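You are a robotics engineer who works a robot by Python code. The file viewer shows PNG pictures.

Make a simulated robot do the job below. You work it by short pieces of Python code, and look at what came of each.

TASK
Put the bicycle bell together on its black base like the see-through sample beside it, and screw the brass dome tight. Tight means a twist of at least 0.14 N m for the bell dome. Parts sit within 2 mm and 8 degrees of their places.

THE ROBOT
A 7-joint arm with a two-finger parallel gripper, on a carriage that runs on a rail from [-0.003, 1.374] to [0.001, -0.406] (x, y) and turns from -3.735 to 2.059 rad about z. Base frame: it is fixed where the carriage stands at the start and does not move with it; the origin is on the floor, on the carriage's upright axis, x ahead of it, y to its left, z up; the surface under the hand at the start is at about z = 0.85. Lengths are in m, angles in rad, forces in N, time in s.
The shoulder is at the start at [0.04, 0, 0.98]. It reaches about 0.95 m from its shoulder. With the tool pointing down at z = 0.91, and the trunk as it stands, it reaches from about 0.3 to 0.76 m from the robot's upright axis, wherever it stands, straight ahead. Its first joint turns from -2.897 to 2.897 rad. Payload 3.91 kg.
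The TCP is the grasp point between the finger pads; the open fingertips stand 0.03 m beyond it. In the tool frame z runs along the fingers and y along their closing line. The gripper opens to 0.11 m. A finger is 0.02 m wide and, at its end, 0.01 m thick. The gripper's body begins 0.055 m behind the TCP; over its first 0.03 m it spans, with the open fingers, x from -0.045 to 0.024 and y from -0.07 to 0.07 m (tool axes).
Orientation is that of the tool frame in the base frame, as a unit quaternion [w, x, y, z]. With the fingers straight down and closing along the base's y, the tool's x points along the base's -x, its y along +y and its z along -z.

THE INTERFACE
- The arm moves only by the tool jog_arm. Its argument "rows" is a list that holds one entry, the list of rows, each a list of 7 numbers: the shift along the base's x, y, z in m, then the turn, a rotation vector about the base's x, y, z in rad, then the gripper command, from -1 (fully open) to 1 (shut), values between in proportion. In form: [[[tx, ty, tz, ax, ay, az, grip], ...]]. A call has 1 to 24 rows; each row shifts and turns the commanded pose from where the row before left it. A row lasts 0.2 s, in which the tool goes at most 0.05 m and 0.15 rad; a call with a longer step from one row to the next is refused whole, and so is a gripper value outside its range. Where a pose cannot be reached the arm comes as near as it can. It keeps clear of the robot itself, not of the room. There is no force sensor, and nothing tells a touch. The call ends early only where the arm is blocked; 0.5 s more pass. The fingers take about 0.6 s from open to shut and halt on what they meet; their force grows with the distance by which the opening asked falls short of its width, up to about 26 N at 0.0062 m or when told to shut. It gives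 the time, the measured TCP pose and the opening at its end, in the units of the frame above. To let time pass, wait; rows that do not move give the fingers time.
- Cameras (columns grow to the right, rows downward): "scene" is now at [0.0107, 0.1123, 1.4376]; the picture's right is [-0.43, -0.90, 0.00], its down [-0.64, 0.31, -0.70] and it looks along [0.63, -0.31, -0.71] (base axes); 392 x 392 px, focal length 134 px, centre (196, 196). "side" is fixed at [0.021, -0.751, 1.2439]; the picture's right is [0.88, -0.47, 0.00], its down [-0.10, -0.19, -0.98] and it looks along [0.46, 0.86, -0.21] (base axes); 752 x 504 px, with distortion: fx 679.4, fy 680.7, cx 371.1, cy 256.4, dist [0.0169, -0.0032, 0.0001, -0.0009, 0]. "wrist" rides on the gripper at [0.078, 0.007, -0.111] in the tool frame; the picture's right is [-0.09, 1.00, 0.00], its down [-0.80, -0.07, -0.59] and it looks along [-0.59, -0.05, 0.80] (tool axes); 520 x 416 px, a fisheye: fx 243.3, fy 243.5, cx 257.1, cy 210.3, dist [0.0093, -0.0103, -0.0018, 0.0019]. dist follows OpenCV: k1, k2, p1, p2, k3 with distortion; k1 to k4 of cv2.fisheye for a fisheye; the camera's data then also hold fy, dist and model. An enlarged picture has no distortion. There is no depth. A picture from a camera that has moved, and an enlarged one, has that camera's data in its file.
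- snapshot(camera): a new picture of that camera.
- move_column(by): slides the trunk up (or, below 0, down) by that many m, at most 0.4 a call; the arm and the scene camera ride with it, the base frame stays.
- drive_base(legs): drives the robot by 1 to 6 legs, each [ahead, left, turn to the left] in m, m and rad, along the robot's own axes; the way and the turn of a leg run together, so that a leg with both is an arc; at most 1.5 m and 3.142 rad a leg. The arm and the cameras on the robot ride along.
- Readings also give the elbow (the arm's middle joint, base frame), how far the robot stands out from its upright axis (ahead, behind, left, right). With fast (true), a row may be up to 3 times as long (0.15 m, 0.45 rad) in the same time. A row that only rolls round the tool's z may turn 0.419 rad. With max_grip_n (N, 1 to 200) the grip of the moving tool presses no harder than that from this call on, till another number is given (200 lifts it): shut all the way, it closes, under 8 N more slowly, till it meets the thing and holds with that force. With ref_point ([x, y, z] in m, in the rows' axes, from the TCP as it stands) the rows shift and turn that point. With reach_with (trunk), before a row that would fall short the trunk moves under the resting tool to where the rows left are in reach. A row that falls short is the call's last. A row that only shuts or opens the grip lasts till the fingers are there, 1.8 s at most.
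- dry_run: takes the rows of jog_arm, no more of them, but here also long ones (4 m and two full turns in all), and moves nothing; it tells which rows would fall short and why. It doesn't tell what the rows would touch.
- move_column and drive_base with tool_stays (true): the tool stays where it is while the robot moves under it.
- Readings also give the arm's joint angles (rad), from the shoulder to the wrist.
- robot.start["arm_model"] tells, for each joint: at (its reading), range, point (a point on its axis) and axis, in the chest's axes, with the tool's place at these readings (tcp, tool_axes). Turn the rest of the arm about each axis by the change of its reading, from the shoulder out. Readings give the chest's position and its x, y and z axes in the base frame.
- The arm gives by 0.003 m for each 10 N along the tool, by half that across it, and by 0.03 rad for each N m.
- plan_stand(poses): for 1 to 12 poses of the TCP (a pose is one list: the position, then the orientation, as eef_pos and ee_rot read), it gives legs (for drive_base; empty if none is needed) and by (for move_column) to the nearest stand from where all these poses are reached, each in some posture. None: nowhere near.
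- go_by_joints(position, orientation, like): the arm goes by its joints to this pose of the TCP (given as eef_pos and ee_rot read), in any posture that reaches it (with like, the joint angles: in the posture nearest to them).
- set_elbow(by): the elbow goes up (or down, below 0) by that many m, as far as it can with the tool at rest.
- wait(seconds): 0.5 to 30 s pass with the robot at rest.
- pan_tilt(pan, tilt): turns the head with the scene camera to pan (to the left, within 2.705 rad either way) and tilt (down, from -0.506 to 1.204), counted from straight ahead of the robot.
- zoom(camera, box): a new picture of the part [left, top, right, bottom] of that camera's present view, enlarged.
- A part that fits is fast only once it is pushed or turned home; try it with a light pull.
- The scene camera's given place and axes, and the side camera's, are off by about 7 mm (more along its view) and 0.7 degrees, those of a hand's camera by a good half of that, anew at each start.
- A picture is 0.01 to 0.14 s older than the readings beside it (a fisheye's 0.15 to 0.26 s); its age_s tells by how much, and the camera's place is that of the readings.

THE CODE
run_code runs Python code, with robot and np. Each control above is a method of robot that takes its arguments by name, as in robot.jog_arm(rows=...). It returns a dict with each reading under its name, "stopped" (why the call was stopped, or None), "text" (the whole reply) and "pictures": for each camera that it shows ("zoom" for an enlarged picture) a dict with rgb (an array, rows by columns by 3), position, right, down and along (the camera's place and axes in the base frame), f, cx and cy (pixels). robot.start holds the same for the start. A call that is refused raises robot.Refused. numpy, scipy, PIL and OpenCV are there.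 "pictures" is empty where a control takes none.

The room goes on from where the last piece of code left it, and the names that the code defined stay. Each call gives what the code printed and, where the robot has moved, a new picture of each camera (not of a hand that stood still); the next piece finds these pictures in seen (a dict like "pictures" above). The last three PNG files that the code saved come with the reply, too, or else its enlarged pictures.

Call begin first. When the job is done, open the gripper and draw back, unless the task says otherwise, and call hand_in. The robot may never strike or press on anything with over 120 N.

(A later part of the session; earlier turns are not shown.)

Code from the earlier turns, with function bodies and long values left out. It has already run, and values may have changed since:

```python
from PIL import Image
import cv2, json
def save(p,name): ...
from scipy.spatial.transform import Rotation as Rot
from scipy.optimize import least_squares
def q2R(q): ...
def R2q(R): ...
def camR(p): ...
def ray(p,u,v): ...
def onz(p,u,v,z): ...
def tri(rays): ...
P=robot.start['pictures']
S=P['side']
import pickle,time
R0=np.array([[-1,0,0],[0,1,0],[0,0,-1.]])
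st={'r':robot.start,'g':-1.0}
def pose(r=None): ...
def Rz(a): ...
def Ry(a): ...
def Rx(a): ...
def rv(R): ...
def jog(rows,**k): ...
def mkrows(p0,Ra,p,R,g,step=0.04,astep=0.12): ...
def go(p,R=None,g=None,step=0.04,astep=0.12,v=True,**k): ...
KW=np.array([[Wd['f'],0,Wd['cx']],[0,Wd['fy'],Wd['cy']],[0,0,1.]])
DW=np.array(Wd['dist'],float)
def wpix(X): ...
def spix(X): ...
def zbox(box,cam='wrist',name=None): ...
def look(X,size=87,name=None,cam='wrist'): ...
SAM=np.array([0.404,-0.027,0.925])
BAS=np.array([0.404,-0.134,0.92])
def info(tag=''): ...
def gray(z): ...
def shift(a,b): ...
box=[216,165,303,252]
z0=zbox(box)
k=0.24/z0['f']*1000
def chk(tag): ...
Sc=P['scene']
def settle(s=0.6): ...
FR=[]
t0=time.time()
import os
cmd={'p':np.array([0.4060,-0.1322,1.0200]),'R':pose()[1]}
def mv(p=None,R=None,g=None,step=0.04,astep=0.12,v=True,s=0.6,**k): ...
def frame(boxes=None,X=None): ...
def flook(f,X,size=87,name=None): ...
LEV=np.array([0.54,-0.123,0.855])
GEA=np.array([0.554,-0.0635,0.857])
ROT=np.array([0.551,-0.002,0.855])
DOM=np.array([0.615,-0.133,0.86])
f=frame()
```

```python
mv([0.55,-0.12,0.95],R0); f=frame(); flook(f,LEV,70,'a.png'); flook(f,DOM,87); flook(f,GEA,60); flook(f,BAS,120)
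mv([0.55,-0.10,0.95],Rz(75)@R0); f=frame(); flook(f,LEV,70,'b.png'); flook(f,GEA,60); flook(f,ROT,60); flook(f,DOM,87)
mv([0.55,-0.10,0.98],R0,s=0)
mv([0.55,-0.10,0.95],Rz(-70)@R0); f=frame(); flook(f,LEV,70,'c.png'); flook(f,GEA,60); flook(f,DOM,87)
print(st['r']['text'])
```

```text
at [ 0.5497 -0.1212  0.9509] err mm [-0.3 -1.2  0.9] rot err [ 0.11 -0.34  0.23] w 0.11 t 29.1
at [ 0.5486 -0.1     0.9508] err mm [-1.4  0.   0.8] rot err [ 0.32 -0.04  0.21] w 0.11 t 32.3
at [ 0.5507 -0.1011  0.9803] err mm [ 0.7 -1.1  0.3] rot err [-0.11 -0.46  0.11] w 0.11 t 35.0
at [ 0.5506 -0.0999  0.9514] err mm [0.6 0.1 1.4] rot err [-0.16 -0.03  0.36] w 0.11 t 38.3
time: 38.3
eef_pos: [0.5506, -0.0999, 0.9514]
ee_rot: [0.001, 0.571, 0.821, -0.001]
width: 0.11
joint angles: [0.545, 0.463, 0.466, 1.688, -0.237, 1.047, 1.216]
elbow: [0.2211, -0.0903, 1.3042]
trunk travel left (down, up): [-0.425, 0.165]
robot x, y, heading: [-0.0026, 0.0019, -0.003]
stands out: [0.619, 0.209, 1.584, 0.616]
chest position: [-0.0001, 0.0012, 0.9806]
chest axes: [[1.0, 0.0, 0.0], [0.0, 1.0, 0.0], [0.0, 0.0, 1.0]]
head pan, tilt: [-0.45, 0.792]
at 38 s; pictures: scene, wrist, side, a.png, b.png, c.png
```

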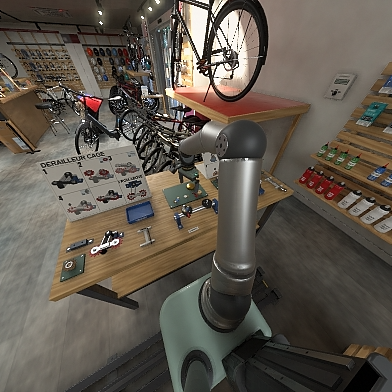

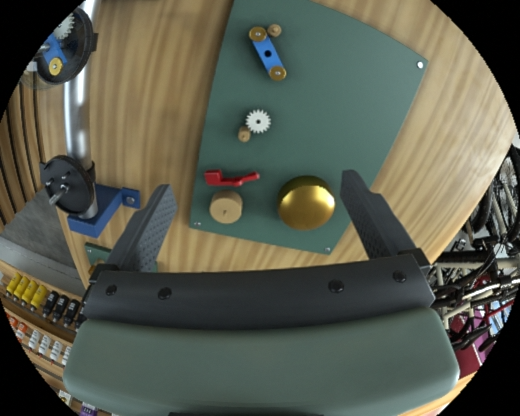

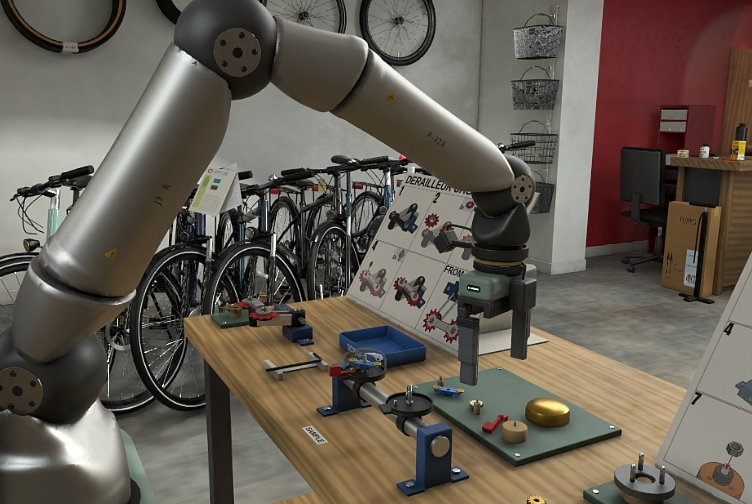

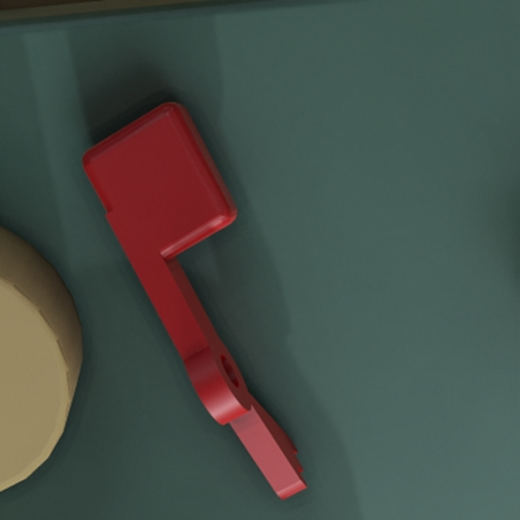

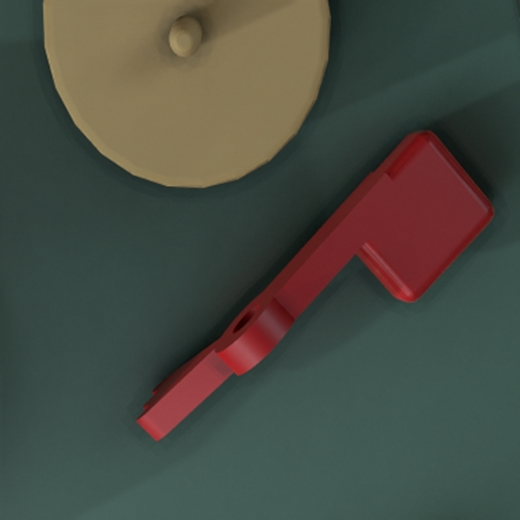

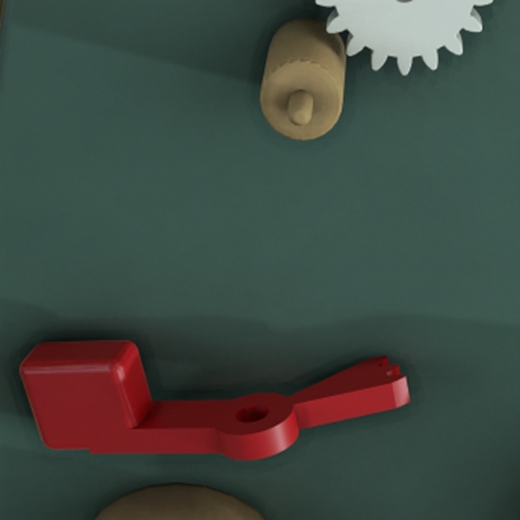

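```python
mv([0.55,-0.10,1.01],s=0)
mv([0.404,-0.06,1.0],Rz(-70)@R0); f=frame(); flook(f,SAM,110,'a.png'); flook(f,BAS,100)
mv([0.404,-0.10,1.0],R0); f=frame(); flook(f,BAS,110); flook(f,SAM,110)
mv([0.404,-0.04,1.0],Rz(80)@R0); f=frame(); flook(f,SAM,110,'b.png'); flook(f,BAS,100)
mv([0.40,-0.03,1.0],Rz(150)@R0); f=frame(); flook(f,SAM,110,'c.png'); flook(f,BAS,100)
print(st['r']['text'])
```

```text
at [ 0.5505 -0.1023  1.01  ] err mm [ 0.5 -2.3  0. ] rot err [-0.16 -0.03  0.36] w 0.11 t 39.1
at [ 0.4029 -0.0624  0.9994] err mm [-1.1 -2.4 -0.6] rot err [-0.16 -0.03  0.36] w 0.11 t 41.0
at [ 0.4045 -0.1015  1.0008] err mm [ 0.5 -1.5  0.8] rot err [ 0.11 -0.11  0.11] w 0.11 t 44.1
at [ 0.4027 -0.0388  1.0023] err mm [-1.3  1.2  2.3] rot err [ 0.15 -0.18  0.51] w 0.11 t 47.6
at [ 0.3977 -0.0288  1.0009] err mm [-2.3  1.2  0.9] rot err [0.14 0.08 0.34] w 0.11 t 50.7
time: 50.7
eef_pos: [0.3977, -0.0288, 1.0009]
ee_rot: [-0.001, 0.967, -0.256, -0.001]
width: 0.11
joint angles: [0.524, -0.014, 0.436, 2.131, 0.01, 1.026, -2.716]
elbow: [0.072, 0.0016, 1.3597]
trunk travel left (down, up): [-0.425, 0.165]
robot x, y, heading: [-0.0026, 0.0019, -0.003]
stands out: [0.489, 0.209, 1.584, 0.616]
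chest position: [-0.0, 0.0012, 0.9806]
chest axes: [[1.0, 0.0, 0.0], [0.0, 1.0, 0.0], [0.0, 0.0, 1.0]]
head pan, tilt: [-0.45, 0.792]
at 51 s; pictures: scene, wrist, side, a.png, b.png, c.png
```

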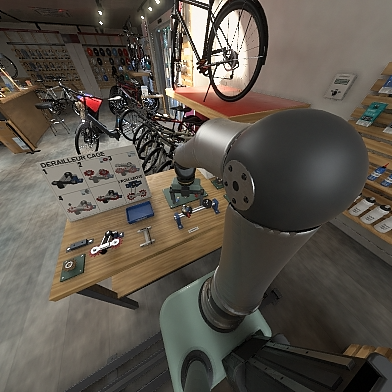

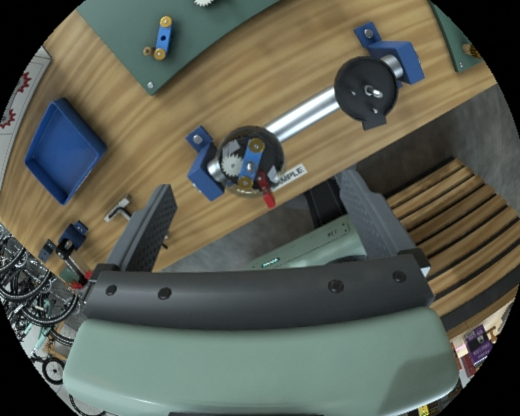

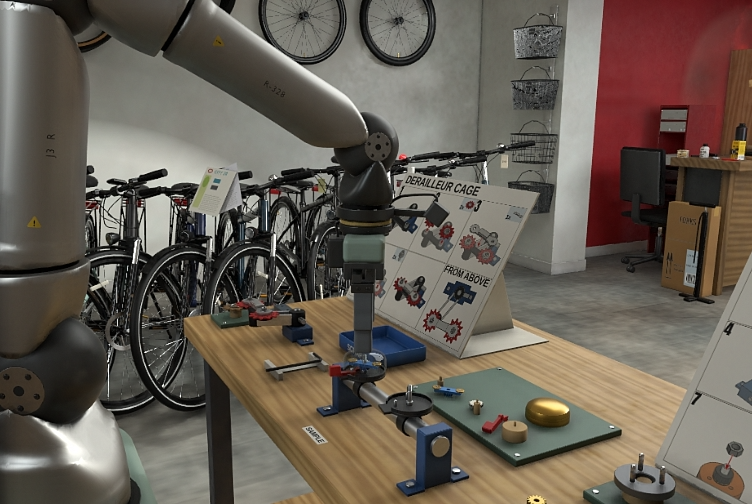

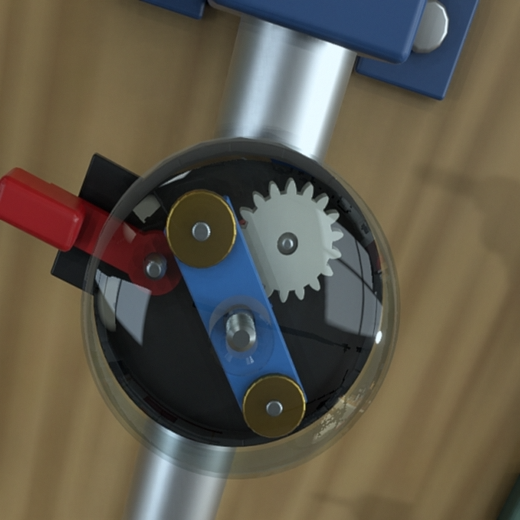

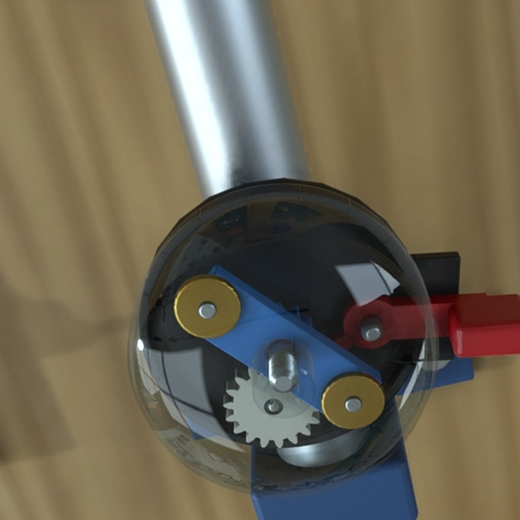

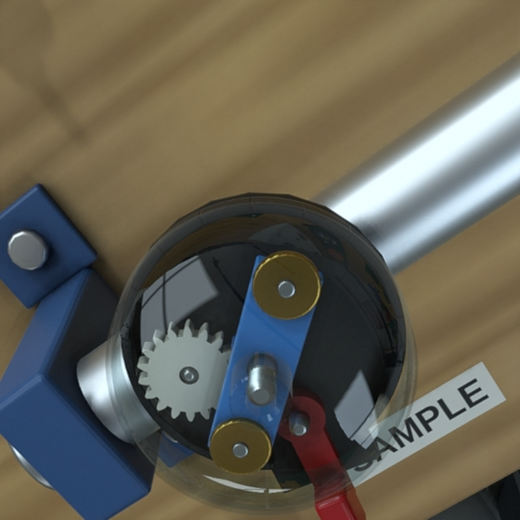

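```python
FR[0]['id']=0
for t in FR[0]['tiles']: t['fr']=0
# mean nominal camera-in-tool
tCs=np.array([f['tcp'][1].T@(f['raw']['position']-f['tcp'][0]) for f in FR]); print(tCs.mean(0),tCs.std(0))
RC=Rot.from_matrix([f['tcp'][1].T@camR(f['raw']) for f in FR]).mean().as_matrix(); tC=tCs.mean(0)
gm=np.full((416,520),255,np.uint8)
cv2.fillPoly(gm,[np.array([(0,416),(0,330),(75,310),(92,258),(106,256),(122,222),(155,180),(174,180),(182,207),(160,268),(362,254),(336,198),(339,166),(360,166),(392,196),(432,250),(440,300),(520,330),(520,416)])],0)
def fish(c):
    r=np.hypot(c[...,0],c[...,1]); th=np.arctan2(r,c[...,2]); t2=th*th
    td=th*(1+t2*(DW[0]+t2*(DW[1]+t2*(DW[2]+t2*DW[3])))); s=td/np.maximum(r,1e-9)
    return KW[0,0]*c[...,0]*s+KW[0,2], KW[1,1]*c[...,1]*s+KW[1,2]
for f in FR: f['cp']=np.array(f['raw']['position']); f['cR']=camR(f['raw'])
def sample_frame(f,Xs,cp=None,cR=None,mask=gm,color=False):
    cp=f['cp'] if cp is None else cp; cR=f['cR'] if cR is None else cR
    c=((Xs-cp)@cR).astype(np.float32)
    out=np.zeros(Xs.shape[:2]+((3,) if color else ()),np.float32); ok=np.zeros(Xs.shape[:2],bool)
    zz=np.maximum(c[...,2],1e-4)
    for t in sorted(f['tiles'],key=lambda t:t['f']):
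        u=(t['f']*c[...,0]/zz+t['cx']).astype(np.float32); v=(t['f']*c[...,1]/zz+t['cy']).astype(np.float32)
        h,w=t['rgb'].shape[:2]
        m=(u>1)&(u<w-2)&(v>1)&(v<h-2)&(c[...,2]>0.01)
        if not m.any(): continue
        if 'g' not in t: t['g']=gray(t)
        im=cv2.remap(t['rgb'].astype(np.float32) if color else t['g'],u,v,cv2.INTER_LINEAR)
        out[m]=im[m]; ok|=m
    if mask is not None:
        u,v=fish(c); ok&=cv2.remap(mask,u.astype(np.float32),v.astype(np.float32),cv2.INTER_NEAREST)>0
    return out,ok
res=0.0004
gx=np.arange(0.28,0.80,res); gy=np.arange(-0.50,0.35,res)
GX=np.stack(list(np.meshgrid(gx,gy,indexing='ij'))+[np.full((len(gx),len(gy)),0.845)],-1)
sift=cv2.SIFT_create(nfeatures=5000,contrastThreshold=0.012)
for f in FR:
    o,ok=sample_frame(f,GX); ok=cv2.erode(ok.astype(np.uint8),np.ones((15,15),np.uint8))
    kp,de=sift.detectAndCompute(o.astype(np.uint8),ok)
    uv=np.array([k.pt for k in kp]); X=np.c_[gx[0]+uv[:,1]*res,gy[0]+uv[:,0]*res,np.full(len(uv),0.845)]
    c=(X-f['cp'])@f['cR']; f['kr']=c/np.linalg.norm(c,axis=1,keepdims=True); f['de']=de; f['ks']=np.array([k.size for k in kp]); f['ka']=np.array([k.angle for k in kp])
    print(f['id'],len(kp))
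    if f['id']==4: Image.fromarray(o.astype(np.uint8)).resize((1062,650)).save('a.png')
```

```text
[ 0.0785  0.0072 -0.1121] [0.0007 0.0008 0.0009]
0 1168
1 1303
2 2186
3 2254
4 1513
5 1256
6 1181
7 1375
8 1948
9 1355
10 1553
at 51 s; pictures: a.png
```

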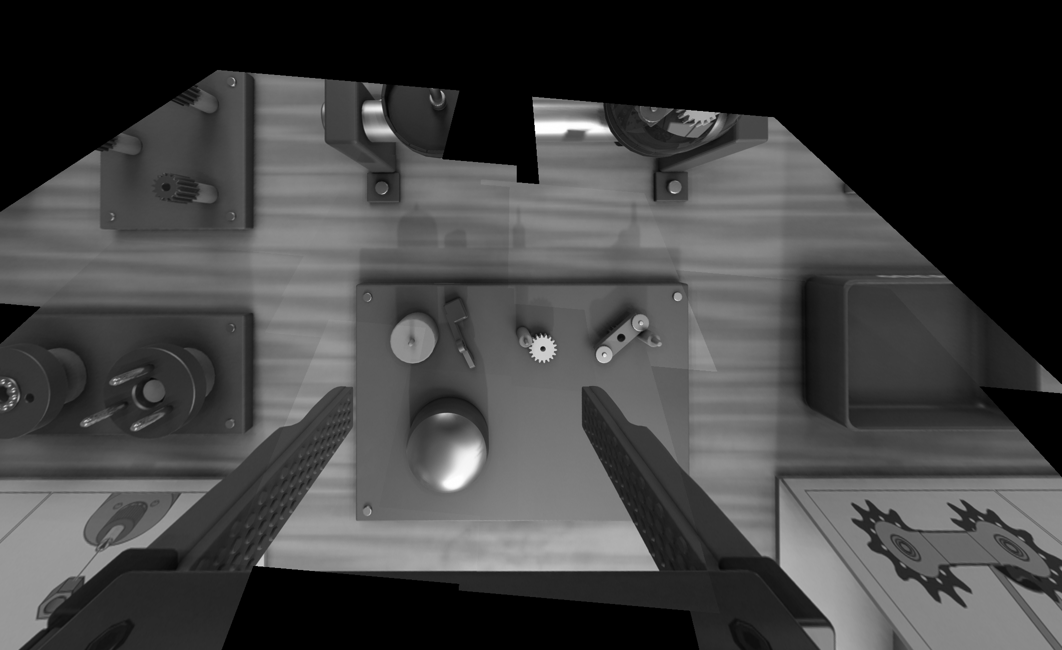

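```python
bf=cv2.BFMatcher()
def pairm(a,b,tol=0.006):
    m=bf.knnMatch(a['de'],b['de'],k=2)
    m=[x for x,y in m if x.distance<0.82*y.distance and x.distance<260]
    if not m: return np.zeros((0,2),int)
    i=np.array([x.queryIdx for x in m]); j=np.array([x.trainIdx for x in m])
    da=a['kr'][i]@a['cR'].T; db=b['kr'][j]@b['cR'].T; w=b['cp']-a['cp']
    n=np.cross(da,db); nn=np.linalg.norm(n,axis=1); dist=np.abs(n@w)/nn
    ta=np.einsum('ij,ij->i',np.cross(w,db),n)/nn**2; X=a['cp']+da*ta[:,None]
    dang=np.abs((a['ka'][i]-b['ka'][j]+180)%360-180)
    ok=(dist<tol)&(ta>0.05)&(X[:,2]>0.82)&(X[:,2]<1.0)&(dang<20)
    return np.c_[i,j][ok]
def tracks(FRs):
    par={}
    def find(x):
        while par.setdefault(x,x)!=x: x=par[x]
        return x
    for ai,a in enumerate(FRs):
        row=[]
        for b in FRs[ai+1:]:
            M=pairm(a,b); row.append(len(M))
            for i,j in M: par[find((a['id'],int(i)))]=find((b['id'],int(j)))
        print(a['id'],row)
    T={}
    for x in list(par): T.setdefault(find(x),[]).append(x)
    return [t for t in T.values() if len(t)>=3 and len({x[0] for x in t})==len(t)]
TR=tracks(FR); print(len(TR),np.bincount([len(t) for t in TR]))
def solve_pts(obs_f,obs_p,obs_r,cps,cRs,n,w=None):
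    d=np.einsum('nij,nj->ni',cRs[obs_f],obs_r); M=np.eye(3)-d[:,:,None]*d[:,None,:]
    if w is not None: M=M*w[:,None,None]
    A=np.zeros((n,3,3)); b=np.zeros((n,3)); np.add.at(A,obs_p,M); np.add.at(b,obs_p,np.einsum('nij,nj->ni',M,cps[obs_f]))
    return np.linalg.solve(A+1e-12*np.eye(3),b[...,None])[...,0]
def BA(TR,FRs,sig=0.001):
    idx={f['id']:k for k,f in enumerate(FRs)}
    of=np.array([idx[x[0]] for t in TR for x in t]); op=np.array([k for k,t in enumerate(TR) for x in t]); orr=np.array([FR[x[0]]['kr'][x[1]] for t in TR for x in t])
    n=len(FRs); cp0=np.array([f['raw']['position'] for f in FRs]); cR0=np.array([camR(f['raw']) for f in FRs])
    tp=np.array([f['tcp'][0] for f in FRs]); tR=np.array([f['tcp'][1] for f in FRs])
    cpn=(cp0+tp+tR@tC)/2
    def unpack(x):
        cps=cp0+x[:3*n].reshape(n,3); cRs=Rot.from_rotvec(x[3*n:6*n].reshape(n,3)).as_matrix()@cR0
        return cps,cRs,x[6*n:6*n+3],x[6*n+3:6*n+6]
    w=np.ones(len(of))
    def resid(x):
        cps,cRs,dt,dr=unpack(x)
        X=solve_pts(of,op,orr,cps,cRs,len(TR),w**2)
        c=np.einsum('nji,nj->ni',cRs[of],X[op]-cps[of]); c/=np.linalg.norm(c,axis=1,keepdims=True)
        return (c-orr),X
    def fun(x):
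        cps,cRs,dt,dr=unpack(x); e,X=resid(x)
        ep=(cps-(cpn+tR@dt))/0.0007
        er=Rot.from_matrix(cRs@np.transpose(cR0@Rot.from_rotvec(dr).as_matrix(),(0,2,1))).as_rotvec()/0.0015
        return np.r_[(e*w[:,None]).ravel()/sig,ep.ravel(),er.ravel(),dt/0.005,dr/0.01]
    x=np.zeros(6*n+6)
    for sc in (0.01,0.004,0.002,0.001,0.001,0.001):
        x=least_squares(fun,x,x_scale=1e-3,max_nfev=6).x
        e,X=resid(x); en=np.linalg.norm(e,axis=1); w=1/(1+(en/sc)**2)
    print('median ang err',np.median(en),'frac<2mrad',(en<0.002).mean())
    cps,cRs,dt,dr=unpack(x); print('dt',dt*1000,'dr deg',np.degrees(dr))
    print('pos resid mm',np.round((cps-(cpn+tR@dt))*1000,1).tolist())
    print('per frame inl',[int(((of==k)&(en<0.002)).sum()) for k in range(n)])
    return cps,cRs,dt,dr,X,en,of,op
t0=time.time(); cps,cRs,dt,dr,XP,en,of,op=BA(TR,FR); print(time.time()-t0)
```

```text
0 [183, 61, 85, 12, 49, 5, 4, 169, 11, 18]
1 [38, 70, 26, 46, 5, 2, 151, 4, 106]
2 [219, 98, 23, 38, 17, 64, 22, 31]
3 [142, 18, 1, 15, 72, 66, 142]
4 [51, 36, 48, 41, 86, 62]
5 [25, 53, 57, 94, 65]
6 [43, 12, 23, 31]
7 [76, 104, 118]
8 [146, 92]
9 [91]
10 []
414 [  0   0   0 196  96  40  43  25  14]
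median ang err 0.0002718707495222057 frac<2mrad 0.8712871287128713
dt [2.1464 0.756  7.1117] dr deg [ 0.3462 -0.0028  0.0023]
pos resid mm [[-0.1, 0.6, 0.2], [-0.4, -0.0, 0.3], [-0.1, -0.4, -0.2], [0.3, -0.2, -0.4], [0.3, 0.4, 0.3], [0.3, -0.2, 0.1], [-0.3, -0.5, 0.5], [-0.0, -0.1, -0.1], [-0.2, 0.4, 0.1], [-0.1, -0.0, -0.5], [0.2, -0.1, -0.4]]
per frame inl [160, 162, 125, 161, 120, 94, 38, 128, 189, 143, 176]
1.762911081314087
at 51 s; pictures: none, as the robot has not moved
```

```python
def feats(f):
    if 'cp' not in f:
        f['cp']=np.array(f['raw']['position'])+f['tcp'][1]@dt; f['cR']=camR(f['raw'])@Rot.from_rotvec(dr).as_matrix()
    o,ok=sample_frame(f,GX,mask=f.get('mask',gm)); ok=cv2.erode(ok.astype(np.uint8),np.ones((15,15),np.uint8))
    kp,de=sift.detectAndCompute(o.astype(np.uint8),ok)
    uv=np.array([k.pt for k in kp]); X=np.c_[gx[0]+uv[:,1]*res,gy[0]+uv[:,0]*res,np.full(len(uv),0.845)]
    c=(X-f['cp'])@f['cR']; f['kr']=c/np.linalg.norm(c,axis=1,keepdims=True); f['de']=de; f['ks']=np.array([k.size for k in kp]); f['ka']=np.array([k.angle for k in kp])
for k,f in enumerate(FR): f['cp']=cps[k]; f['cR']=cRs[k]
mv([0.45,-0.08,1.03],Rz(75)@R0,s=0)
mv([0.47,-0.08,1.03],Rx(35)@R0); f=frame(); flook(f,SAM,87,'a.png'); flook(f,BAS,87); flook(f,LEV,60)
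mv([0.47,-0.10,1.03],Rx(-35)@R0); f=frame(); flook(f,SAM,87); flook(f,BAS,87); flook(f,LEV,60)
mv([0.52,-0.08,1.03],Ry(-25)@R0); f=frame(); flook(f,SAM,87,'b.png'); flook(f,BAS,87); flook(f,LEV,60); flook(f,GEA,60,'c.png')
print(st['r']['text'])
```

```text
at [ 0.4489 -0.0807  1.0302] err mm [-1.1 -0.7  0.2] rot err [ 0.46 -0.22  0.05] w 0.11 t 53.4
at [ 0.4697 -0.0802  1.0306] err mm [-0.3 -0.2  0.6] rot err [-0.09 -0.11 -0.03] w 0.11 t 56.7
at [ 0.4705 -0.0981  1.0323] err mm [0.5 1.9 2.3] rot err [-0.17 -0.01  0.36] w 0.11 t 60.1
at [ 0.5194 -0.0794  1.0294] err mm [-0.6  0.6 -0.6] rot err [-0.16 -0.18  0.2 ] w 0.11 t 62.5
time: 62.5
eef_pos: [0.5194, -0.0794, 1.0294]
ee_rot: [0.218, -0.002, 0.976, -0.001]
width: 0.11
joint angles: [0.361, 0.075, 0.169, 2.0, 0.119, 0.637, -0.281]
elbow: [0.1034, -0.0175, 1.3541]
trunk travel left (down, up): [-0.425, 0.165]
robot x, y, heading: [-0.0026, 0.0019, -0.003]
stands out: [0.541, 0.209, 1.584, 0.616]
chest position: [-0.0001, 0.0012, 0.9806]
chest axes: [[1.0, 0.0, 0.0], [0.0, 1.0, 0.0], [0.0, 0.0, 1.0]]
head pan, tilt: [-0.45, 0.792]
at 62 s; pictures: scene, wrist, side, a.png, b.png, c.png
```

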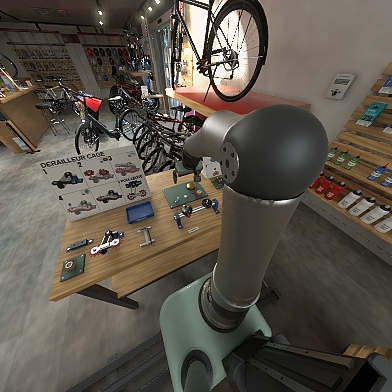

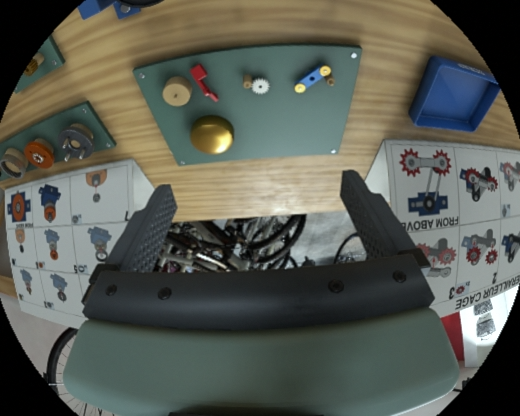

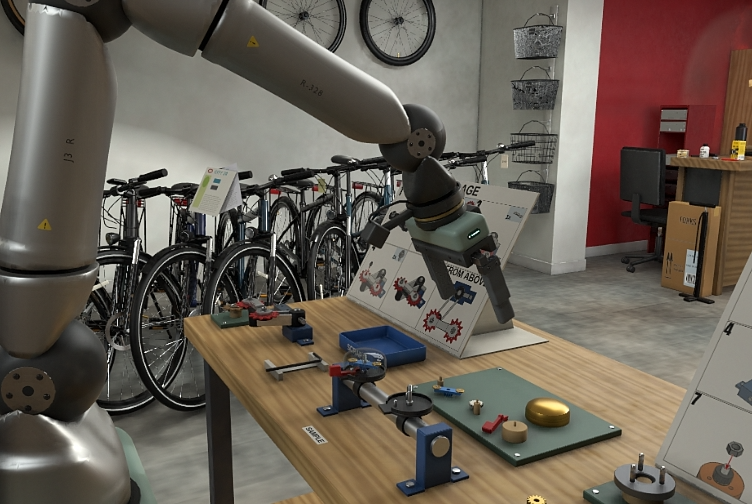

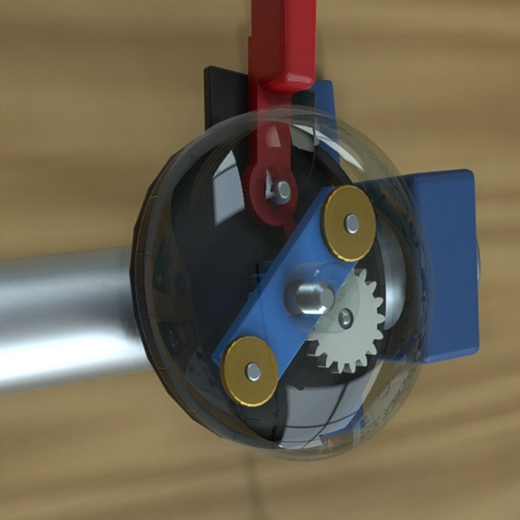

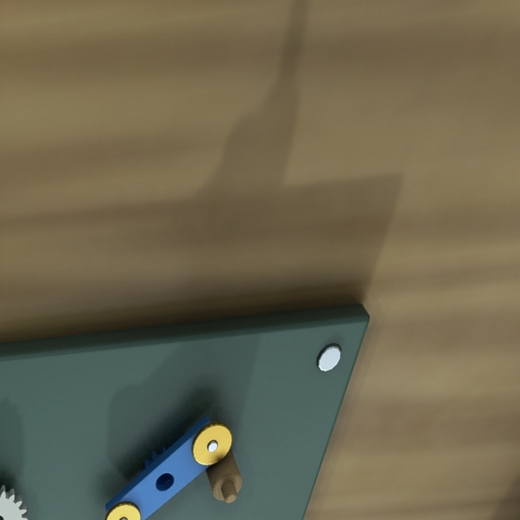

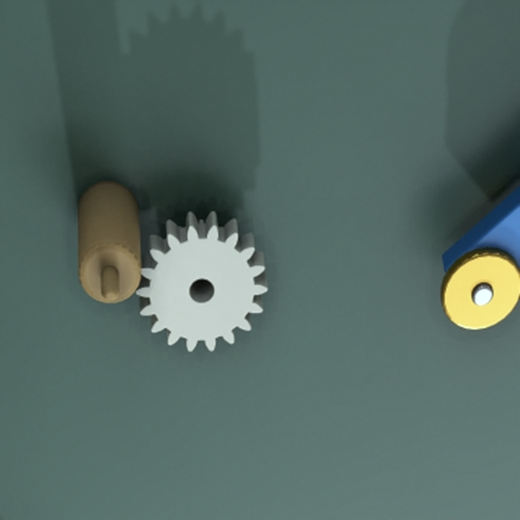

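```python
for f in FR[11:]: feats(f)
TR=tracks(FR); cps,cRs,dt,dr,XP,en,of,op=BA(TR,FR)
for k,f in enumerate(FR): f['cp']=cps[k]; f['cR']=cRs[k]
mv([0.49,-0.08,1.0],R0)
def grip(w,n=1,**k):
    g=float(np.clip(1-2*w/0.11,-1,1)); r=jog([[0,0,0,0,0,0,g]]*n,**k); settle(0.6); print('width',st['r']['width']); return r
FZ={}
FZ[110]=(zbox([130,165,217,252]),zbox([310,155,397,242]))
grip(0.05); FZ[50]=(zbox([195,160,315,280],name='b.png'),)
grip(0.02); FZ[20]=(zbox([210,160,310,260],name='c.png'),); 
Image.fromarray(np.hstack([z['rgb'] for z in FZ[110]])).save('a.png')
```

```text
0 [183, 61, 85, 12, 49, 5, 59, 168, 105, 102, 206, 76, 18]
1 [39, 71, 26, 46, 5, 118, 154, 72, 113, 118, 267, 32]
2 [219, 99, 26, 190, 31, 62, 46, 114, 57, 56, 69]
3 [144, 89, 46, 63, 72, 68, 144, 97, 75, 66]
4 [49, 35, 50, 41, 85, 167, 160, 152, 282]
5 [25, 62, 58, 94, 66, 63, 81, 33]
6 [41, 12, 24, 52, 16, 36, 44]
7 [76, 104, 118, 115, 203, 93]
8 [146, 92, 173, 153, 121]
9 [91, 299, 119, 148]
10 [211, 110, 138]
11 [125, 189]
12 [305]
13 []
median ang err 0.0003218282112470433 frac<2mrad 0.8519807280513919
dt [2.041  0.949  7.6244] dr deg [ 0.3427 -0.0447  0.0387]
pos resid mm [[-0.1, 0.7, 0.3], [-0.2, 0.1, 0.3], [0.1, -0.4, -0.2], [0.4, -0.2, -0.5], [-0.1, 0.4, 0.4], [0.2, -0.2, 0.1], [-0.5, -0.4, 0.4], [-0.2, 0.0, 0.0], [-0.5, 0.5, 0.1], [-0.2, 0.1, -0.6], [0.4, 0.2, -0.4], [0.3, 0.1, 0.9], [0.4, -0.5, -0.6], [-0.1, -0.5, -0.2]]
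per frame inl [213, 255, 171, 192, 256, 107, 66, 193, 268, 227, 257, 319, 340, 319]
at [ 0.4886 -0.0798  1.001 ] err mm [-1.4  0.2  1. ] rot err [ 0.   -0.57  0.34] w 0.11 t 64.3
width 0.0501
width 0.0197
at 67 s; pictures: scene, wrist, side, b.png, c.png, a.png
```

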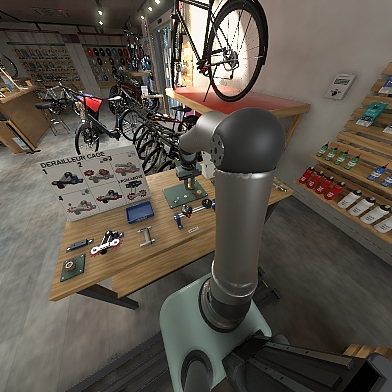

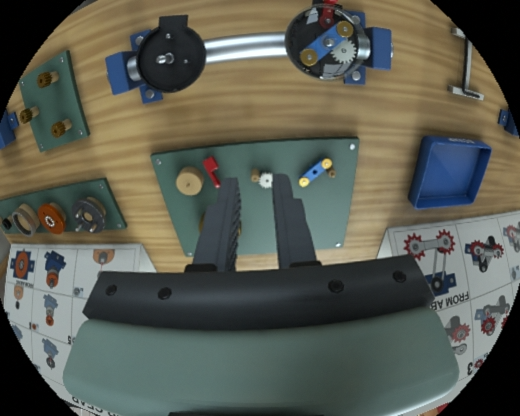

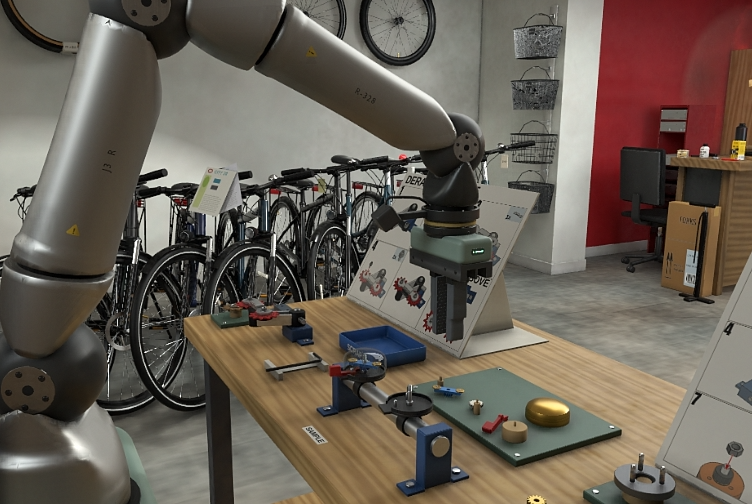

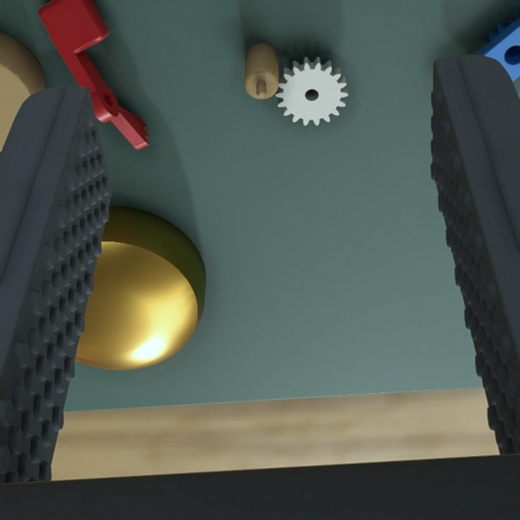

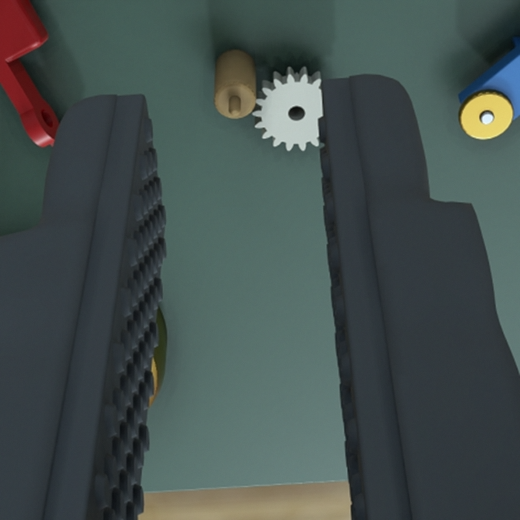

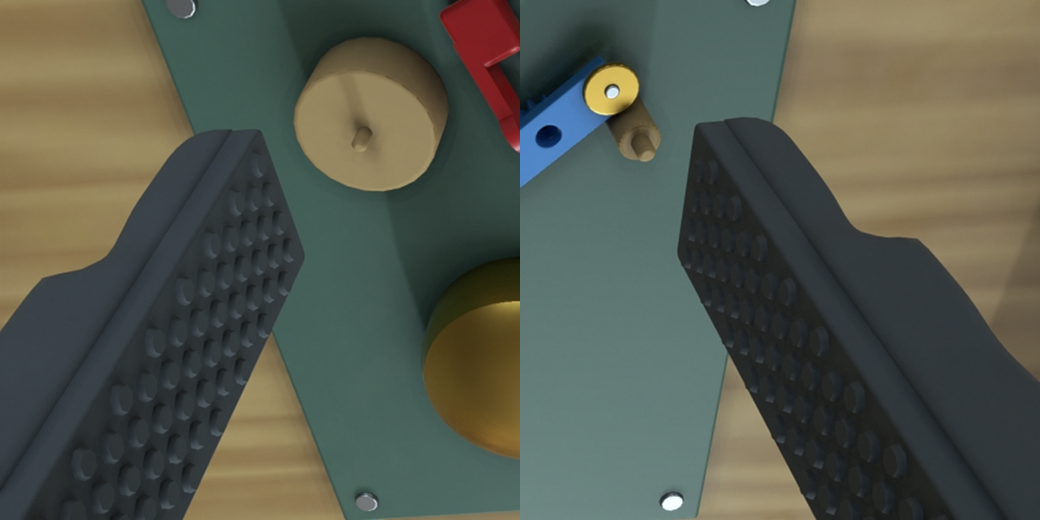

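```python
tCt=tC+dt; RCt=RC@Rot.from_rotvec(dr).as_matrix()
print(tCt)
def cray(z,u,v):
    d=np.array([(u-z['cx'])/z['f'],(v-z['cy'])/z['f'],1]); return d/np.linalg.norm(d)
def tproj(z,X):
    c=(np.atleast_2d(X)-tCt)@RCt; return np.c_[z['f']*c[:,0]/c[:,2]+z['cx'],z['f']*c[:,1]/c[:,2]+z['cy']]
obs=[(FZ[110][0],261,130,-1,.11),(FZ[110][1],176,124,1,.11),(FZ[50][0],88,88,-1,.0501),(FZ[50][0],435,60,1,.0501),(FZ[20][0],145,95,-1,.0197),(FZ[20][0],322,78,1,.0197)]
def fun(x): return np.concatenate([tproj(z,[x[0],x[1]+s*(w/2+x[3]),x[2]])[0]-[u,v] for z,u,v,s,w in obs])
o=least_squares(fun,[0.01,0,0.03,0],x_scale=1e-3); print(o.x*1000,o.fun)
d0=o.x[3]
obs=[(FZ[110][0],304,257,-1,.11),(FZ[110][1],158,254,1,.11)]
o=least_squares(lambda x:fun(np.r_[x,d0]),[0.01,0,0.03],x_scale=1e-3); print(o.x*1000,o.fun)
print('table z',np.percentile(XP[:,2],[10,25,50,75,90]))
h,e=np.histogram(XP[:,2],bins=np.arange(0.82,0.87,0.001)); print([(round(a,3),b) for a,b in zip(e,h) if b>4])
```

```text
[ 0.0806  0.0082 -0.1045]
[ 9.6463  0.192  29.3811  1.0177] [ 0.2076  0.2021  0.0197 -1.0904 -0.1192 -0.4064  0.1676 -0.383  -0.168  -0.6152 -0.1003  2.1206]
[-9.3381  0.0617 28.9728] [ 0.0557  0.7449 -0.0566 -0.7572]
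table z [0.8507 0.8511 0.8594 0.8793 0.9119]
[(np.float64(0.848), np.int64(5)), (np.float64(0.849), np.int64(19)), (np.float64(0.85), np.int64(125)), (np.float64(0.851), np.int64(162)), (np.float64(0.852), np.int64(25)), (np.float64(0.853), np.int64(23)), (np.float64(0.854), np.int64(11)), (np.float64(0.855), np.int64(14)), (np.float64(0.856), np.int64(10)), (np.float64(0.857), np.int64(18)), (np.float64(0.858), np.int64(14)), (np.float64(0.859), np.int64(22)), (np.float64(0.86), np.int64(20)), (np.float64(0.861), np.int64(13)), (np.float64(0.862), np.int64(18)), (np.float64(0.863), np.int64(11)), (np.float64(0.864), np.int64(13)), (np.float64(0.865), np.int64(6)), (np.float64(0.866), np.int64(9)), (np.float64(0.867), np.int64(32)), (np.float64(0.868), np.int64(11)), (np.float64(0.869), np.int64(8))]
at 67 s; pictures: none, as the robot has not moved
```

```python
from PIL import ImageDraw
def fproj(f,z,X):
    c=(np.atleast_2d(X)-f['cp'])@f['cR']; return np.c_[z['f']*c[:,0]/c[:,2]+z['cx'],z['f']*c[:,1]/c[:,2]+z['cy']]
def fray(f,z,u,v): return f['cp'],f['cR']@cray(z,u,v)
def vcam(f,X,half,N=340,up=None):
    # virtual pinhole crop looking at X, half = half-size in m at X
    X=np.array(X,float); a=X-f['cp']; D=np.linalg.norm(a); a/=D
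    r=f['cR'][:,0]-a*(a@f['cR'][:,0]); r/=np.linalg.norm(r); d=np.cross(a,r)
    s=(np.arange(N)-(N-1)/2)*2*half/N
    Xs=X+s[None,:,None]*r+s[:,None,None]*d
    im,ok=sample_frame(f,Xs,mask=None,color=True)
    return {'im':np.clip(im,0,255).astype(np.uint8),'X':X,'r':r,'d':d,'a':a,'D':D,'k':2*half/N,'N':N,'cp':f['cp'],'fid':f['id']}
def vproj(v,X):
    w=np.atleast_2d(X)-v['cp']; s=v['D']/(w@v['a'])
    return np.c_[(w@v['r'])*s,(w@v['d'])*s]/v['k']+(v['N']-1)/2
def vray(v,u,w):
    Y=v['X']+((u-(v['N']-1)/2)*v['r']+(w-(v['N']-1)/2)*v['d'])*v['k']; d=Y-v['cp']; return v['cp'],d/np.linalg.norm(d)
def circ(c,r,n=48,R=np.eye(3)):
    a=np.linspace(0,2*np.pi,n+1); return np.array(c)+np.c_[r*np.cos(a),r*np.sin(a),0*a]@R.T
def sheet(vs,name,curves=(),cols=3,gamma=0.75,pts=()):
    ims=[]
    for v in vs:
        im=(255*(v['im']/255.)**gamma).astype(np.uint8).copy()
        for cv in curves:
            cv2.polylines(im,[np.round(vproj(v,cv)*16).astype(np.int32)],False,(0,255,0),1,cv2.LINE_AA,4)
        for p in pts:
            cv2.circle(im,tuple(int(q) for q in np.round(vproj(v,p)[0]*16)),24,(255,0,255),-1,cv2.LINE_AA,4)
        cv2.putText(im,str(v['fid']),(4,16),0,0.5,(255,255,0),1); ims.append(im)
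    while len(ims)%cols: ims.append(ims[0]*0)
    Image.fromarray(np.vstack([np.hstack(ims[i:i+cols]) for i in range(0,len(ims),cols)])).save(name)
VB=[vcam(FR[i],[0.404,-0.131,0.93],0.033,500) for i in (0,7,8,9,10,12)]
sheet(VB,'a.png')
```

```text
at 67 s; pictures: a.png
```

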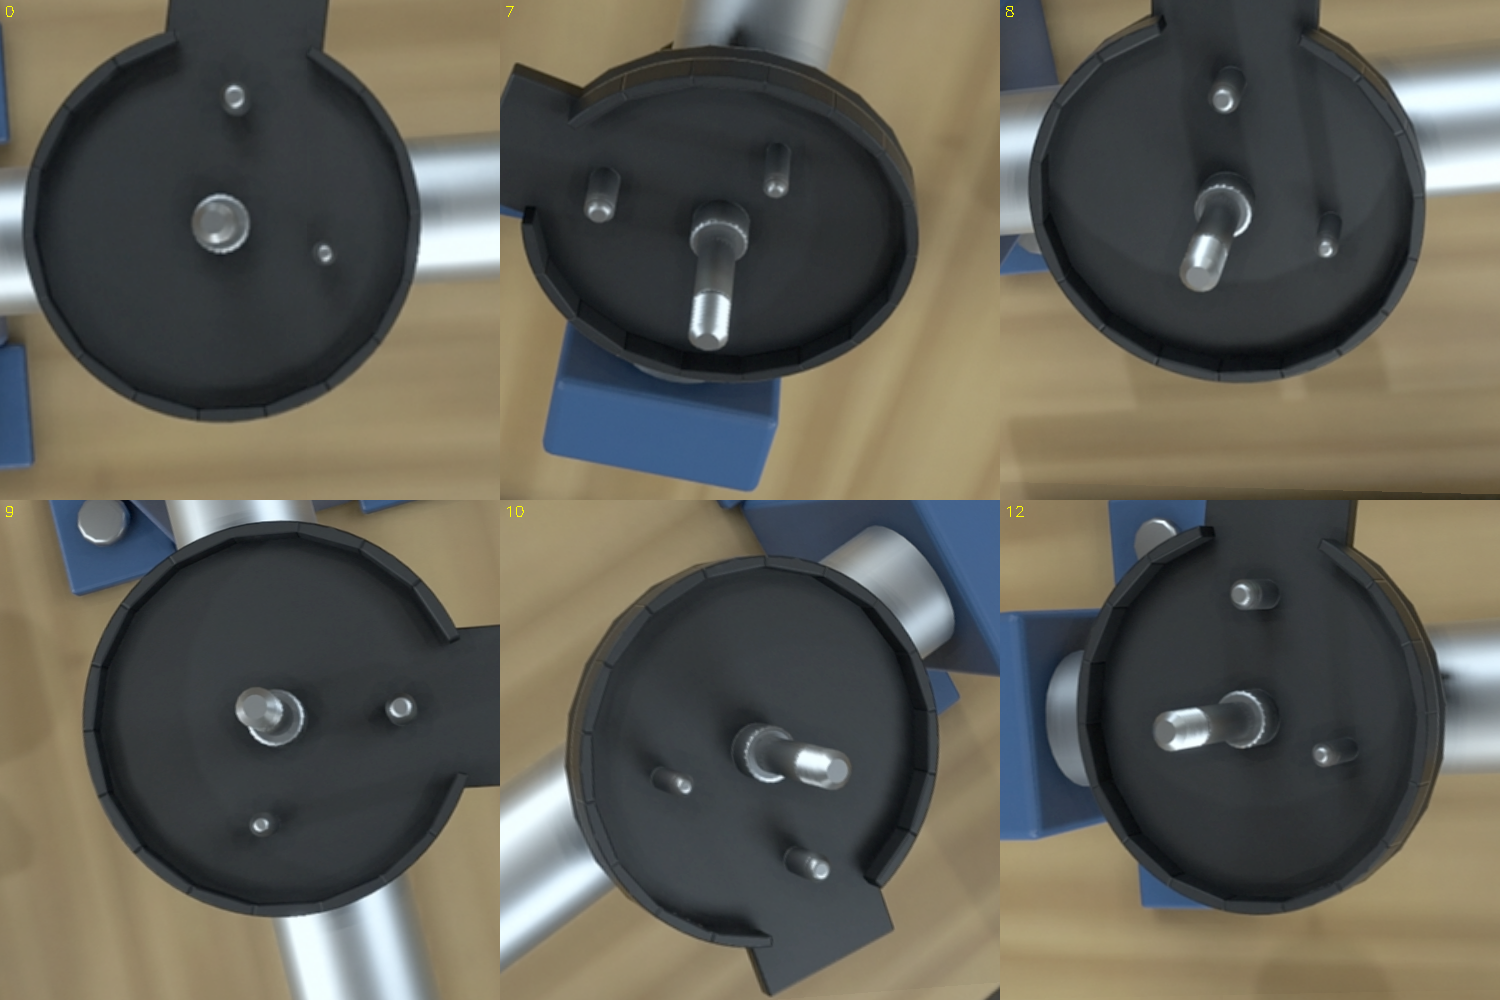

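```python
def spick(vs,picks,cols=3):
    rays=[]
    for u,w in picks:
        N=vs[0]['N']; k=int(w//N)*cols+int(u//N); rays.append(vray(vs[k],u%N,w%N))
    X,e=tri(rays); return X,np.round(np.array(e)*1000,2)
POST,e=spick(VB,[(217,223),(708,340),(1198,279),(254,706),(836,771),(1167,731)]); print('post',POST*1000,e)
PINL,e=spick(VB,[(234,96),(599,212),(1223,99),(400,707),(821,870),(1240,594)]); print('pinL',PINL*1000,e)
PING,e=spick(VB,[(325,254),(775,190),(1326,249),(260,825),(684,786),(1321,755)]); print('pinG',PING*1000,e)
print(spick(VB,[(517,64),(893,929)]))
print((PINL-POST)*1000,(PING-POST)*1000, (PING-PINL)*1000)
VS=[vcam(FR[i],[0.400,-0.027,0.935],0.040,500) for i in (1,7,8,9,10,11)]
sheet(VS,'a.png')
```

```text
post [ 400.2596 -134.5133  945.0362] [0.28 0.11 0.26 0.27 0.09 0.22]
pinL [ 383.4619 -131.4795  928.3782] [0.14 0.23 0.06 0.06 0.27 0.03]
pinG [ 405.1694 -121.0206  929.2379] [0.18 0.06 0.01 0.04 0.14 0.04]
(array([ 0.3633, -0.1371,  0.9042]), array([8.74, 8.74]))
[-16.7977   3.0338 -16.6581] [  4.9098  13.4927 -15.7983] [21.7074 10.4589  0.8597]
at 67 s; pictures: a.png
```

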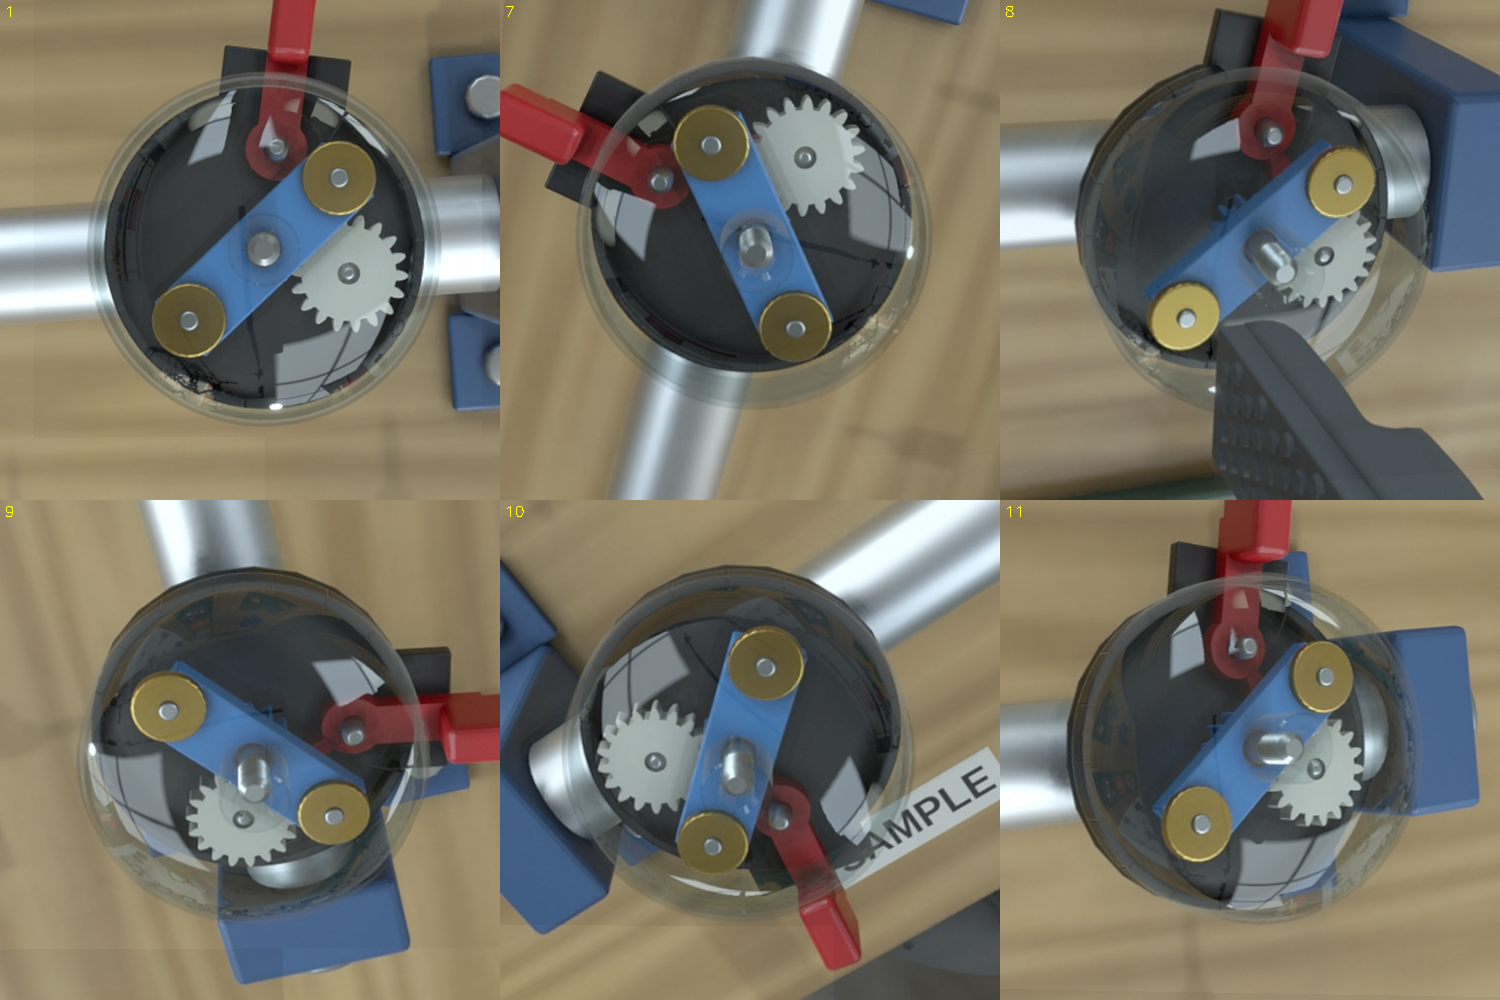

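```python
sPOST,e=spick(VS,[(264,249),(757,253),(1285,272),(252,791),(737,785),(1293,748)]); print('post',sPOST*1000,e)
sPINL,e=spick(VS,[(277,146),(660,183),(1274,135),(354,735),(778,823),(1249,646)]); print('pinL',sPINL*1000,e)
sPING,e=spick(VS,[(349,273),(805,158),(1325,256),(243,820),(655,762),(1318,769)]); print('pinG',sPING*1000,e)
sW1,e=spick(VS,[(339,177),(711,145),(1344,184),(334,817),(712,847),(1326,676)]); print('w1',sW1*1000,e)
sW2,e=spick(VS,[(189,320),(796,329),(1187,319),(168,711),(765,667),(1202,824)]); print('w2',sW2*1000,e)
print((sPINL-sPOST)*1000,(sPING-sPOST)*1000,(sW1-sW2)*1000,np.degrees(np.arctan2(*(sW1-sW2)[[1,0]])))
VL=[vcam(FR[i],[0.538,-0.123,0.865],0.030,500) for i in (3,4,5,6,12,13)]
sheet(VL,'a.png')
VS2=[vcam(FR[i],[0.378,-0.023,0.927],0.028,500) for i in (1,7,8,9,10,11)]
sheet(VS2,'b.png')
```

```text
post [400.0639 -24.7658 944.6881] [0.12 0.18 0.16 0.31 0.22 0.05]
pinL [383.3536 -21.4601 928.3126] [0.12 0.3  0.1  0.27 0.38 0.03]
pinG [404.9929 -11.1287 929.598 ] [0.09 0.14 0.13 0.05 0.09 0.11]
w1 [389.4783 -12.0457 936.3168] [0.04 0.14 0.09 0.03 0.04 0.04]
w2 [410.5849 -37.4506 936.3416] [0.11 0.18 0.01 0.09 0.03 0.03]
[-16.7103   3.3058 -16.3755] [  4.9291  13.6371 -15.0901] [-21.1066  25.405   -0.0248] 129.72000788705103
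at 67 s; pictures: a.png, b.png
```

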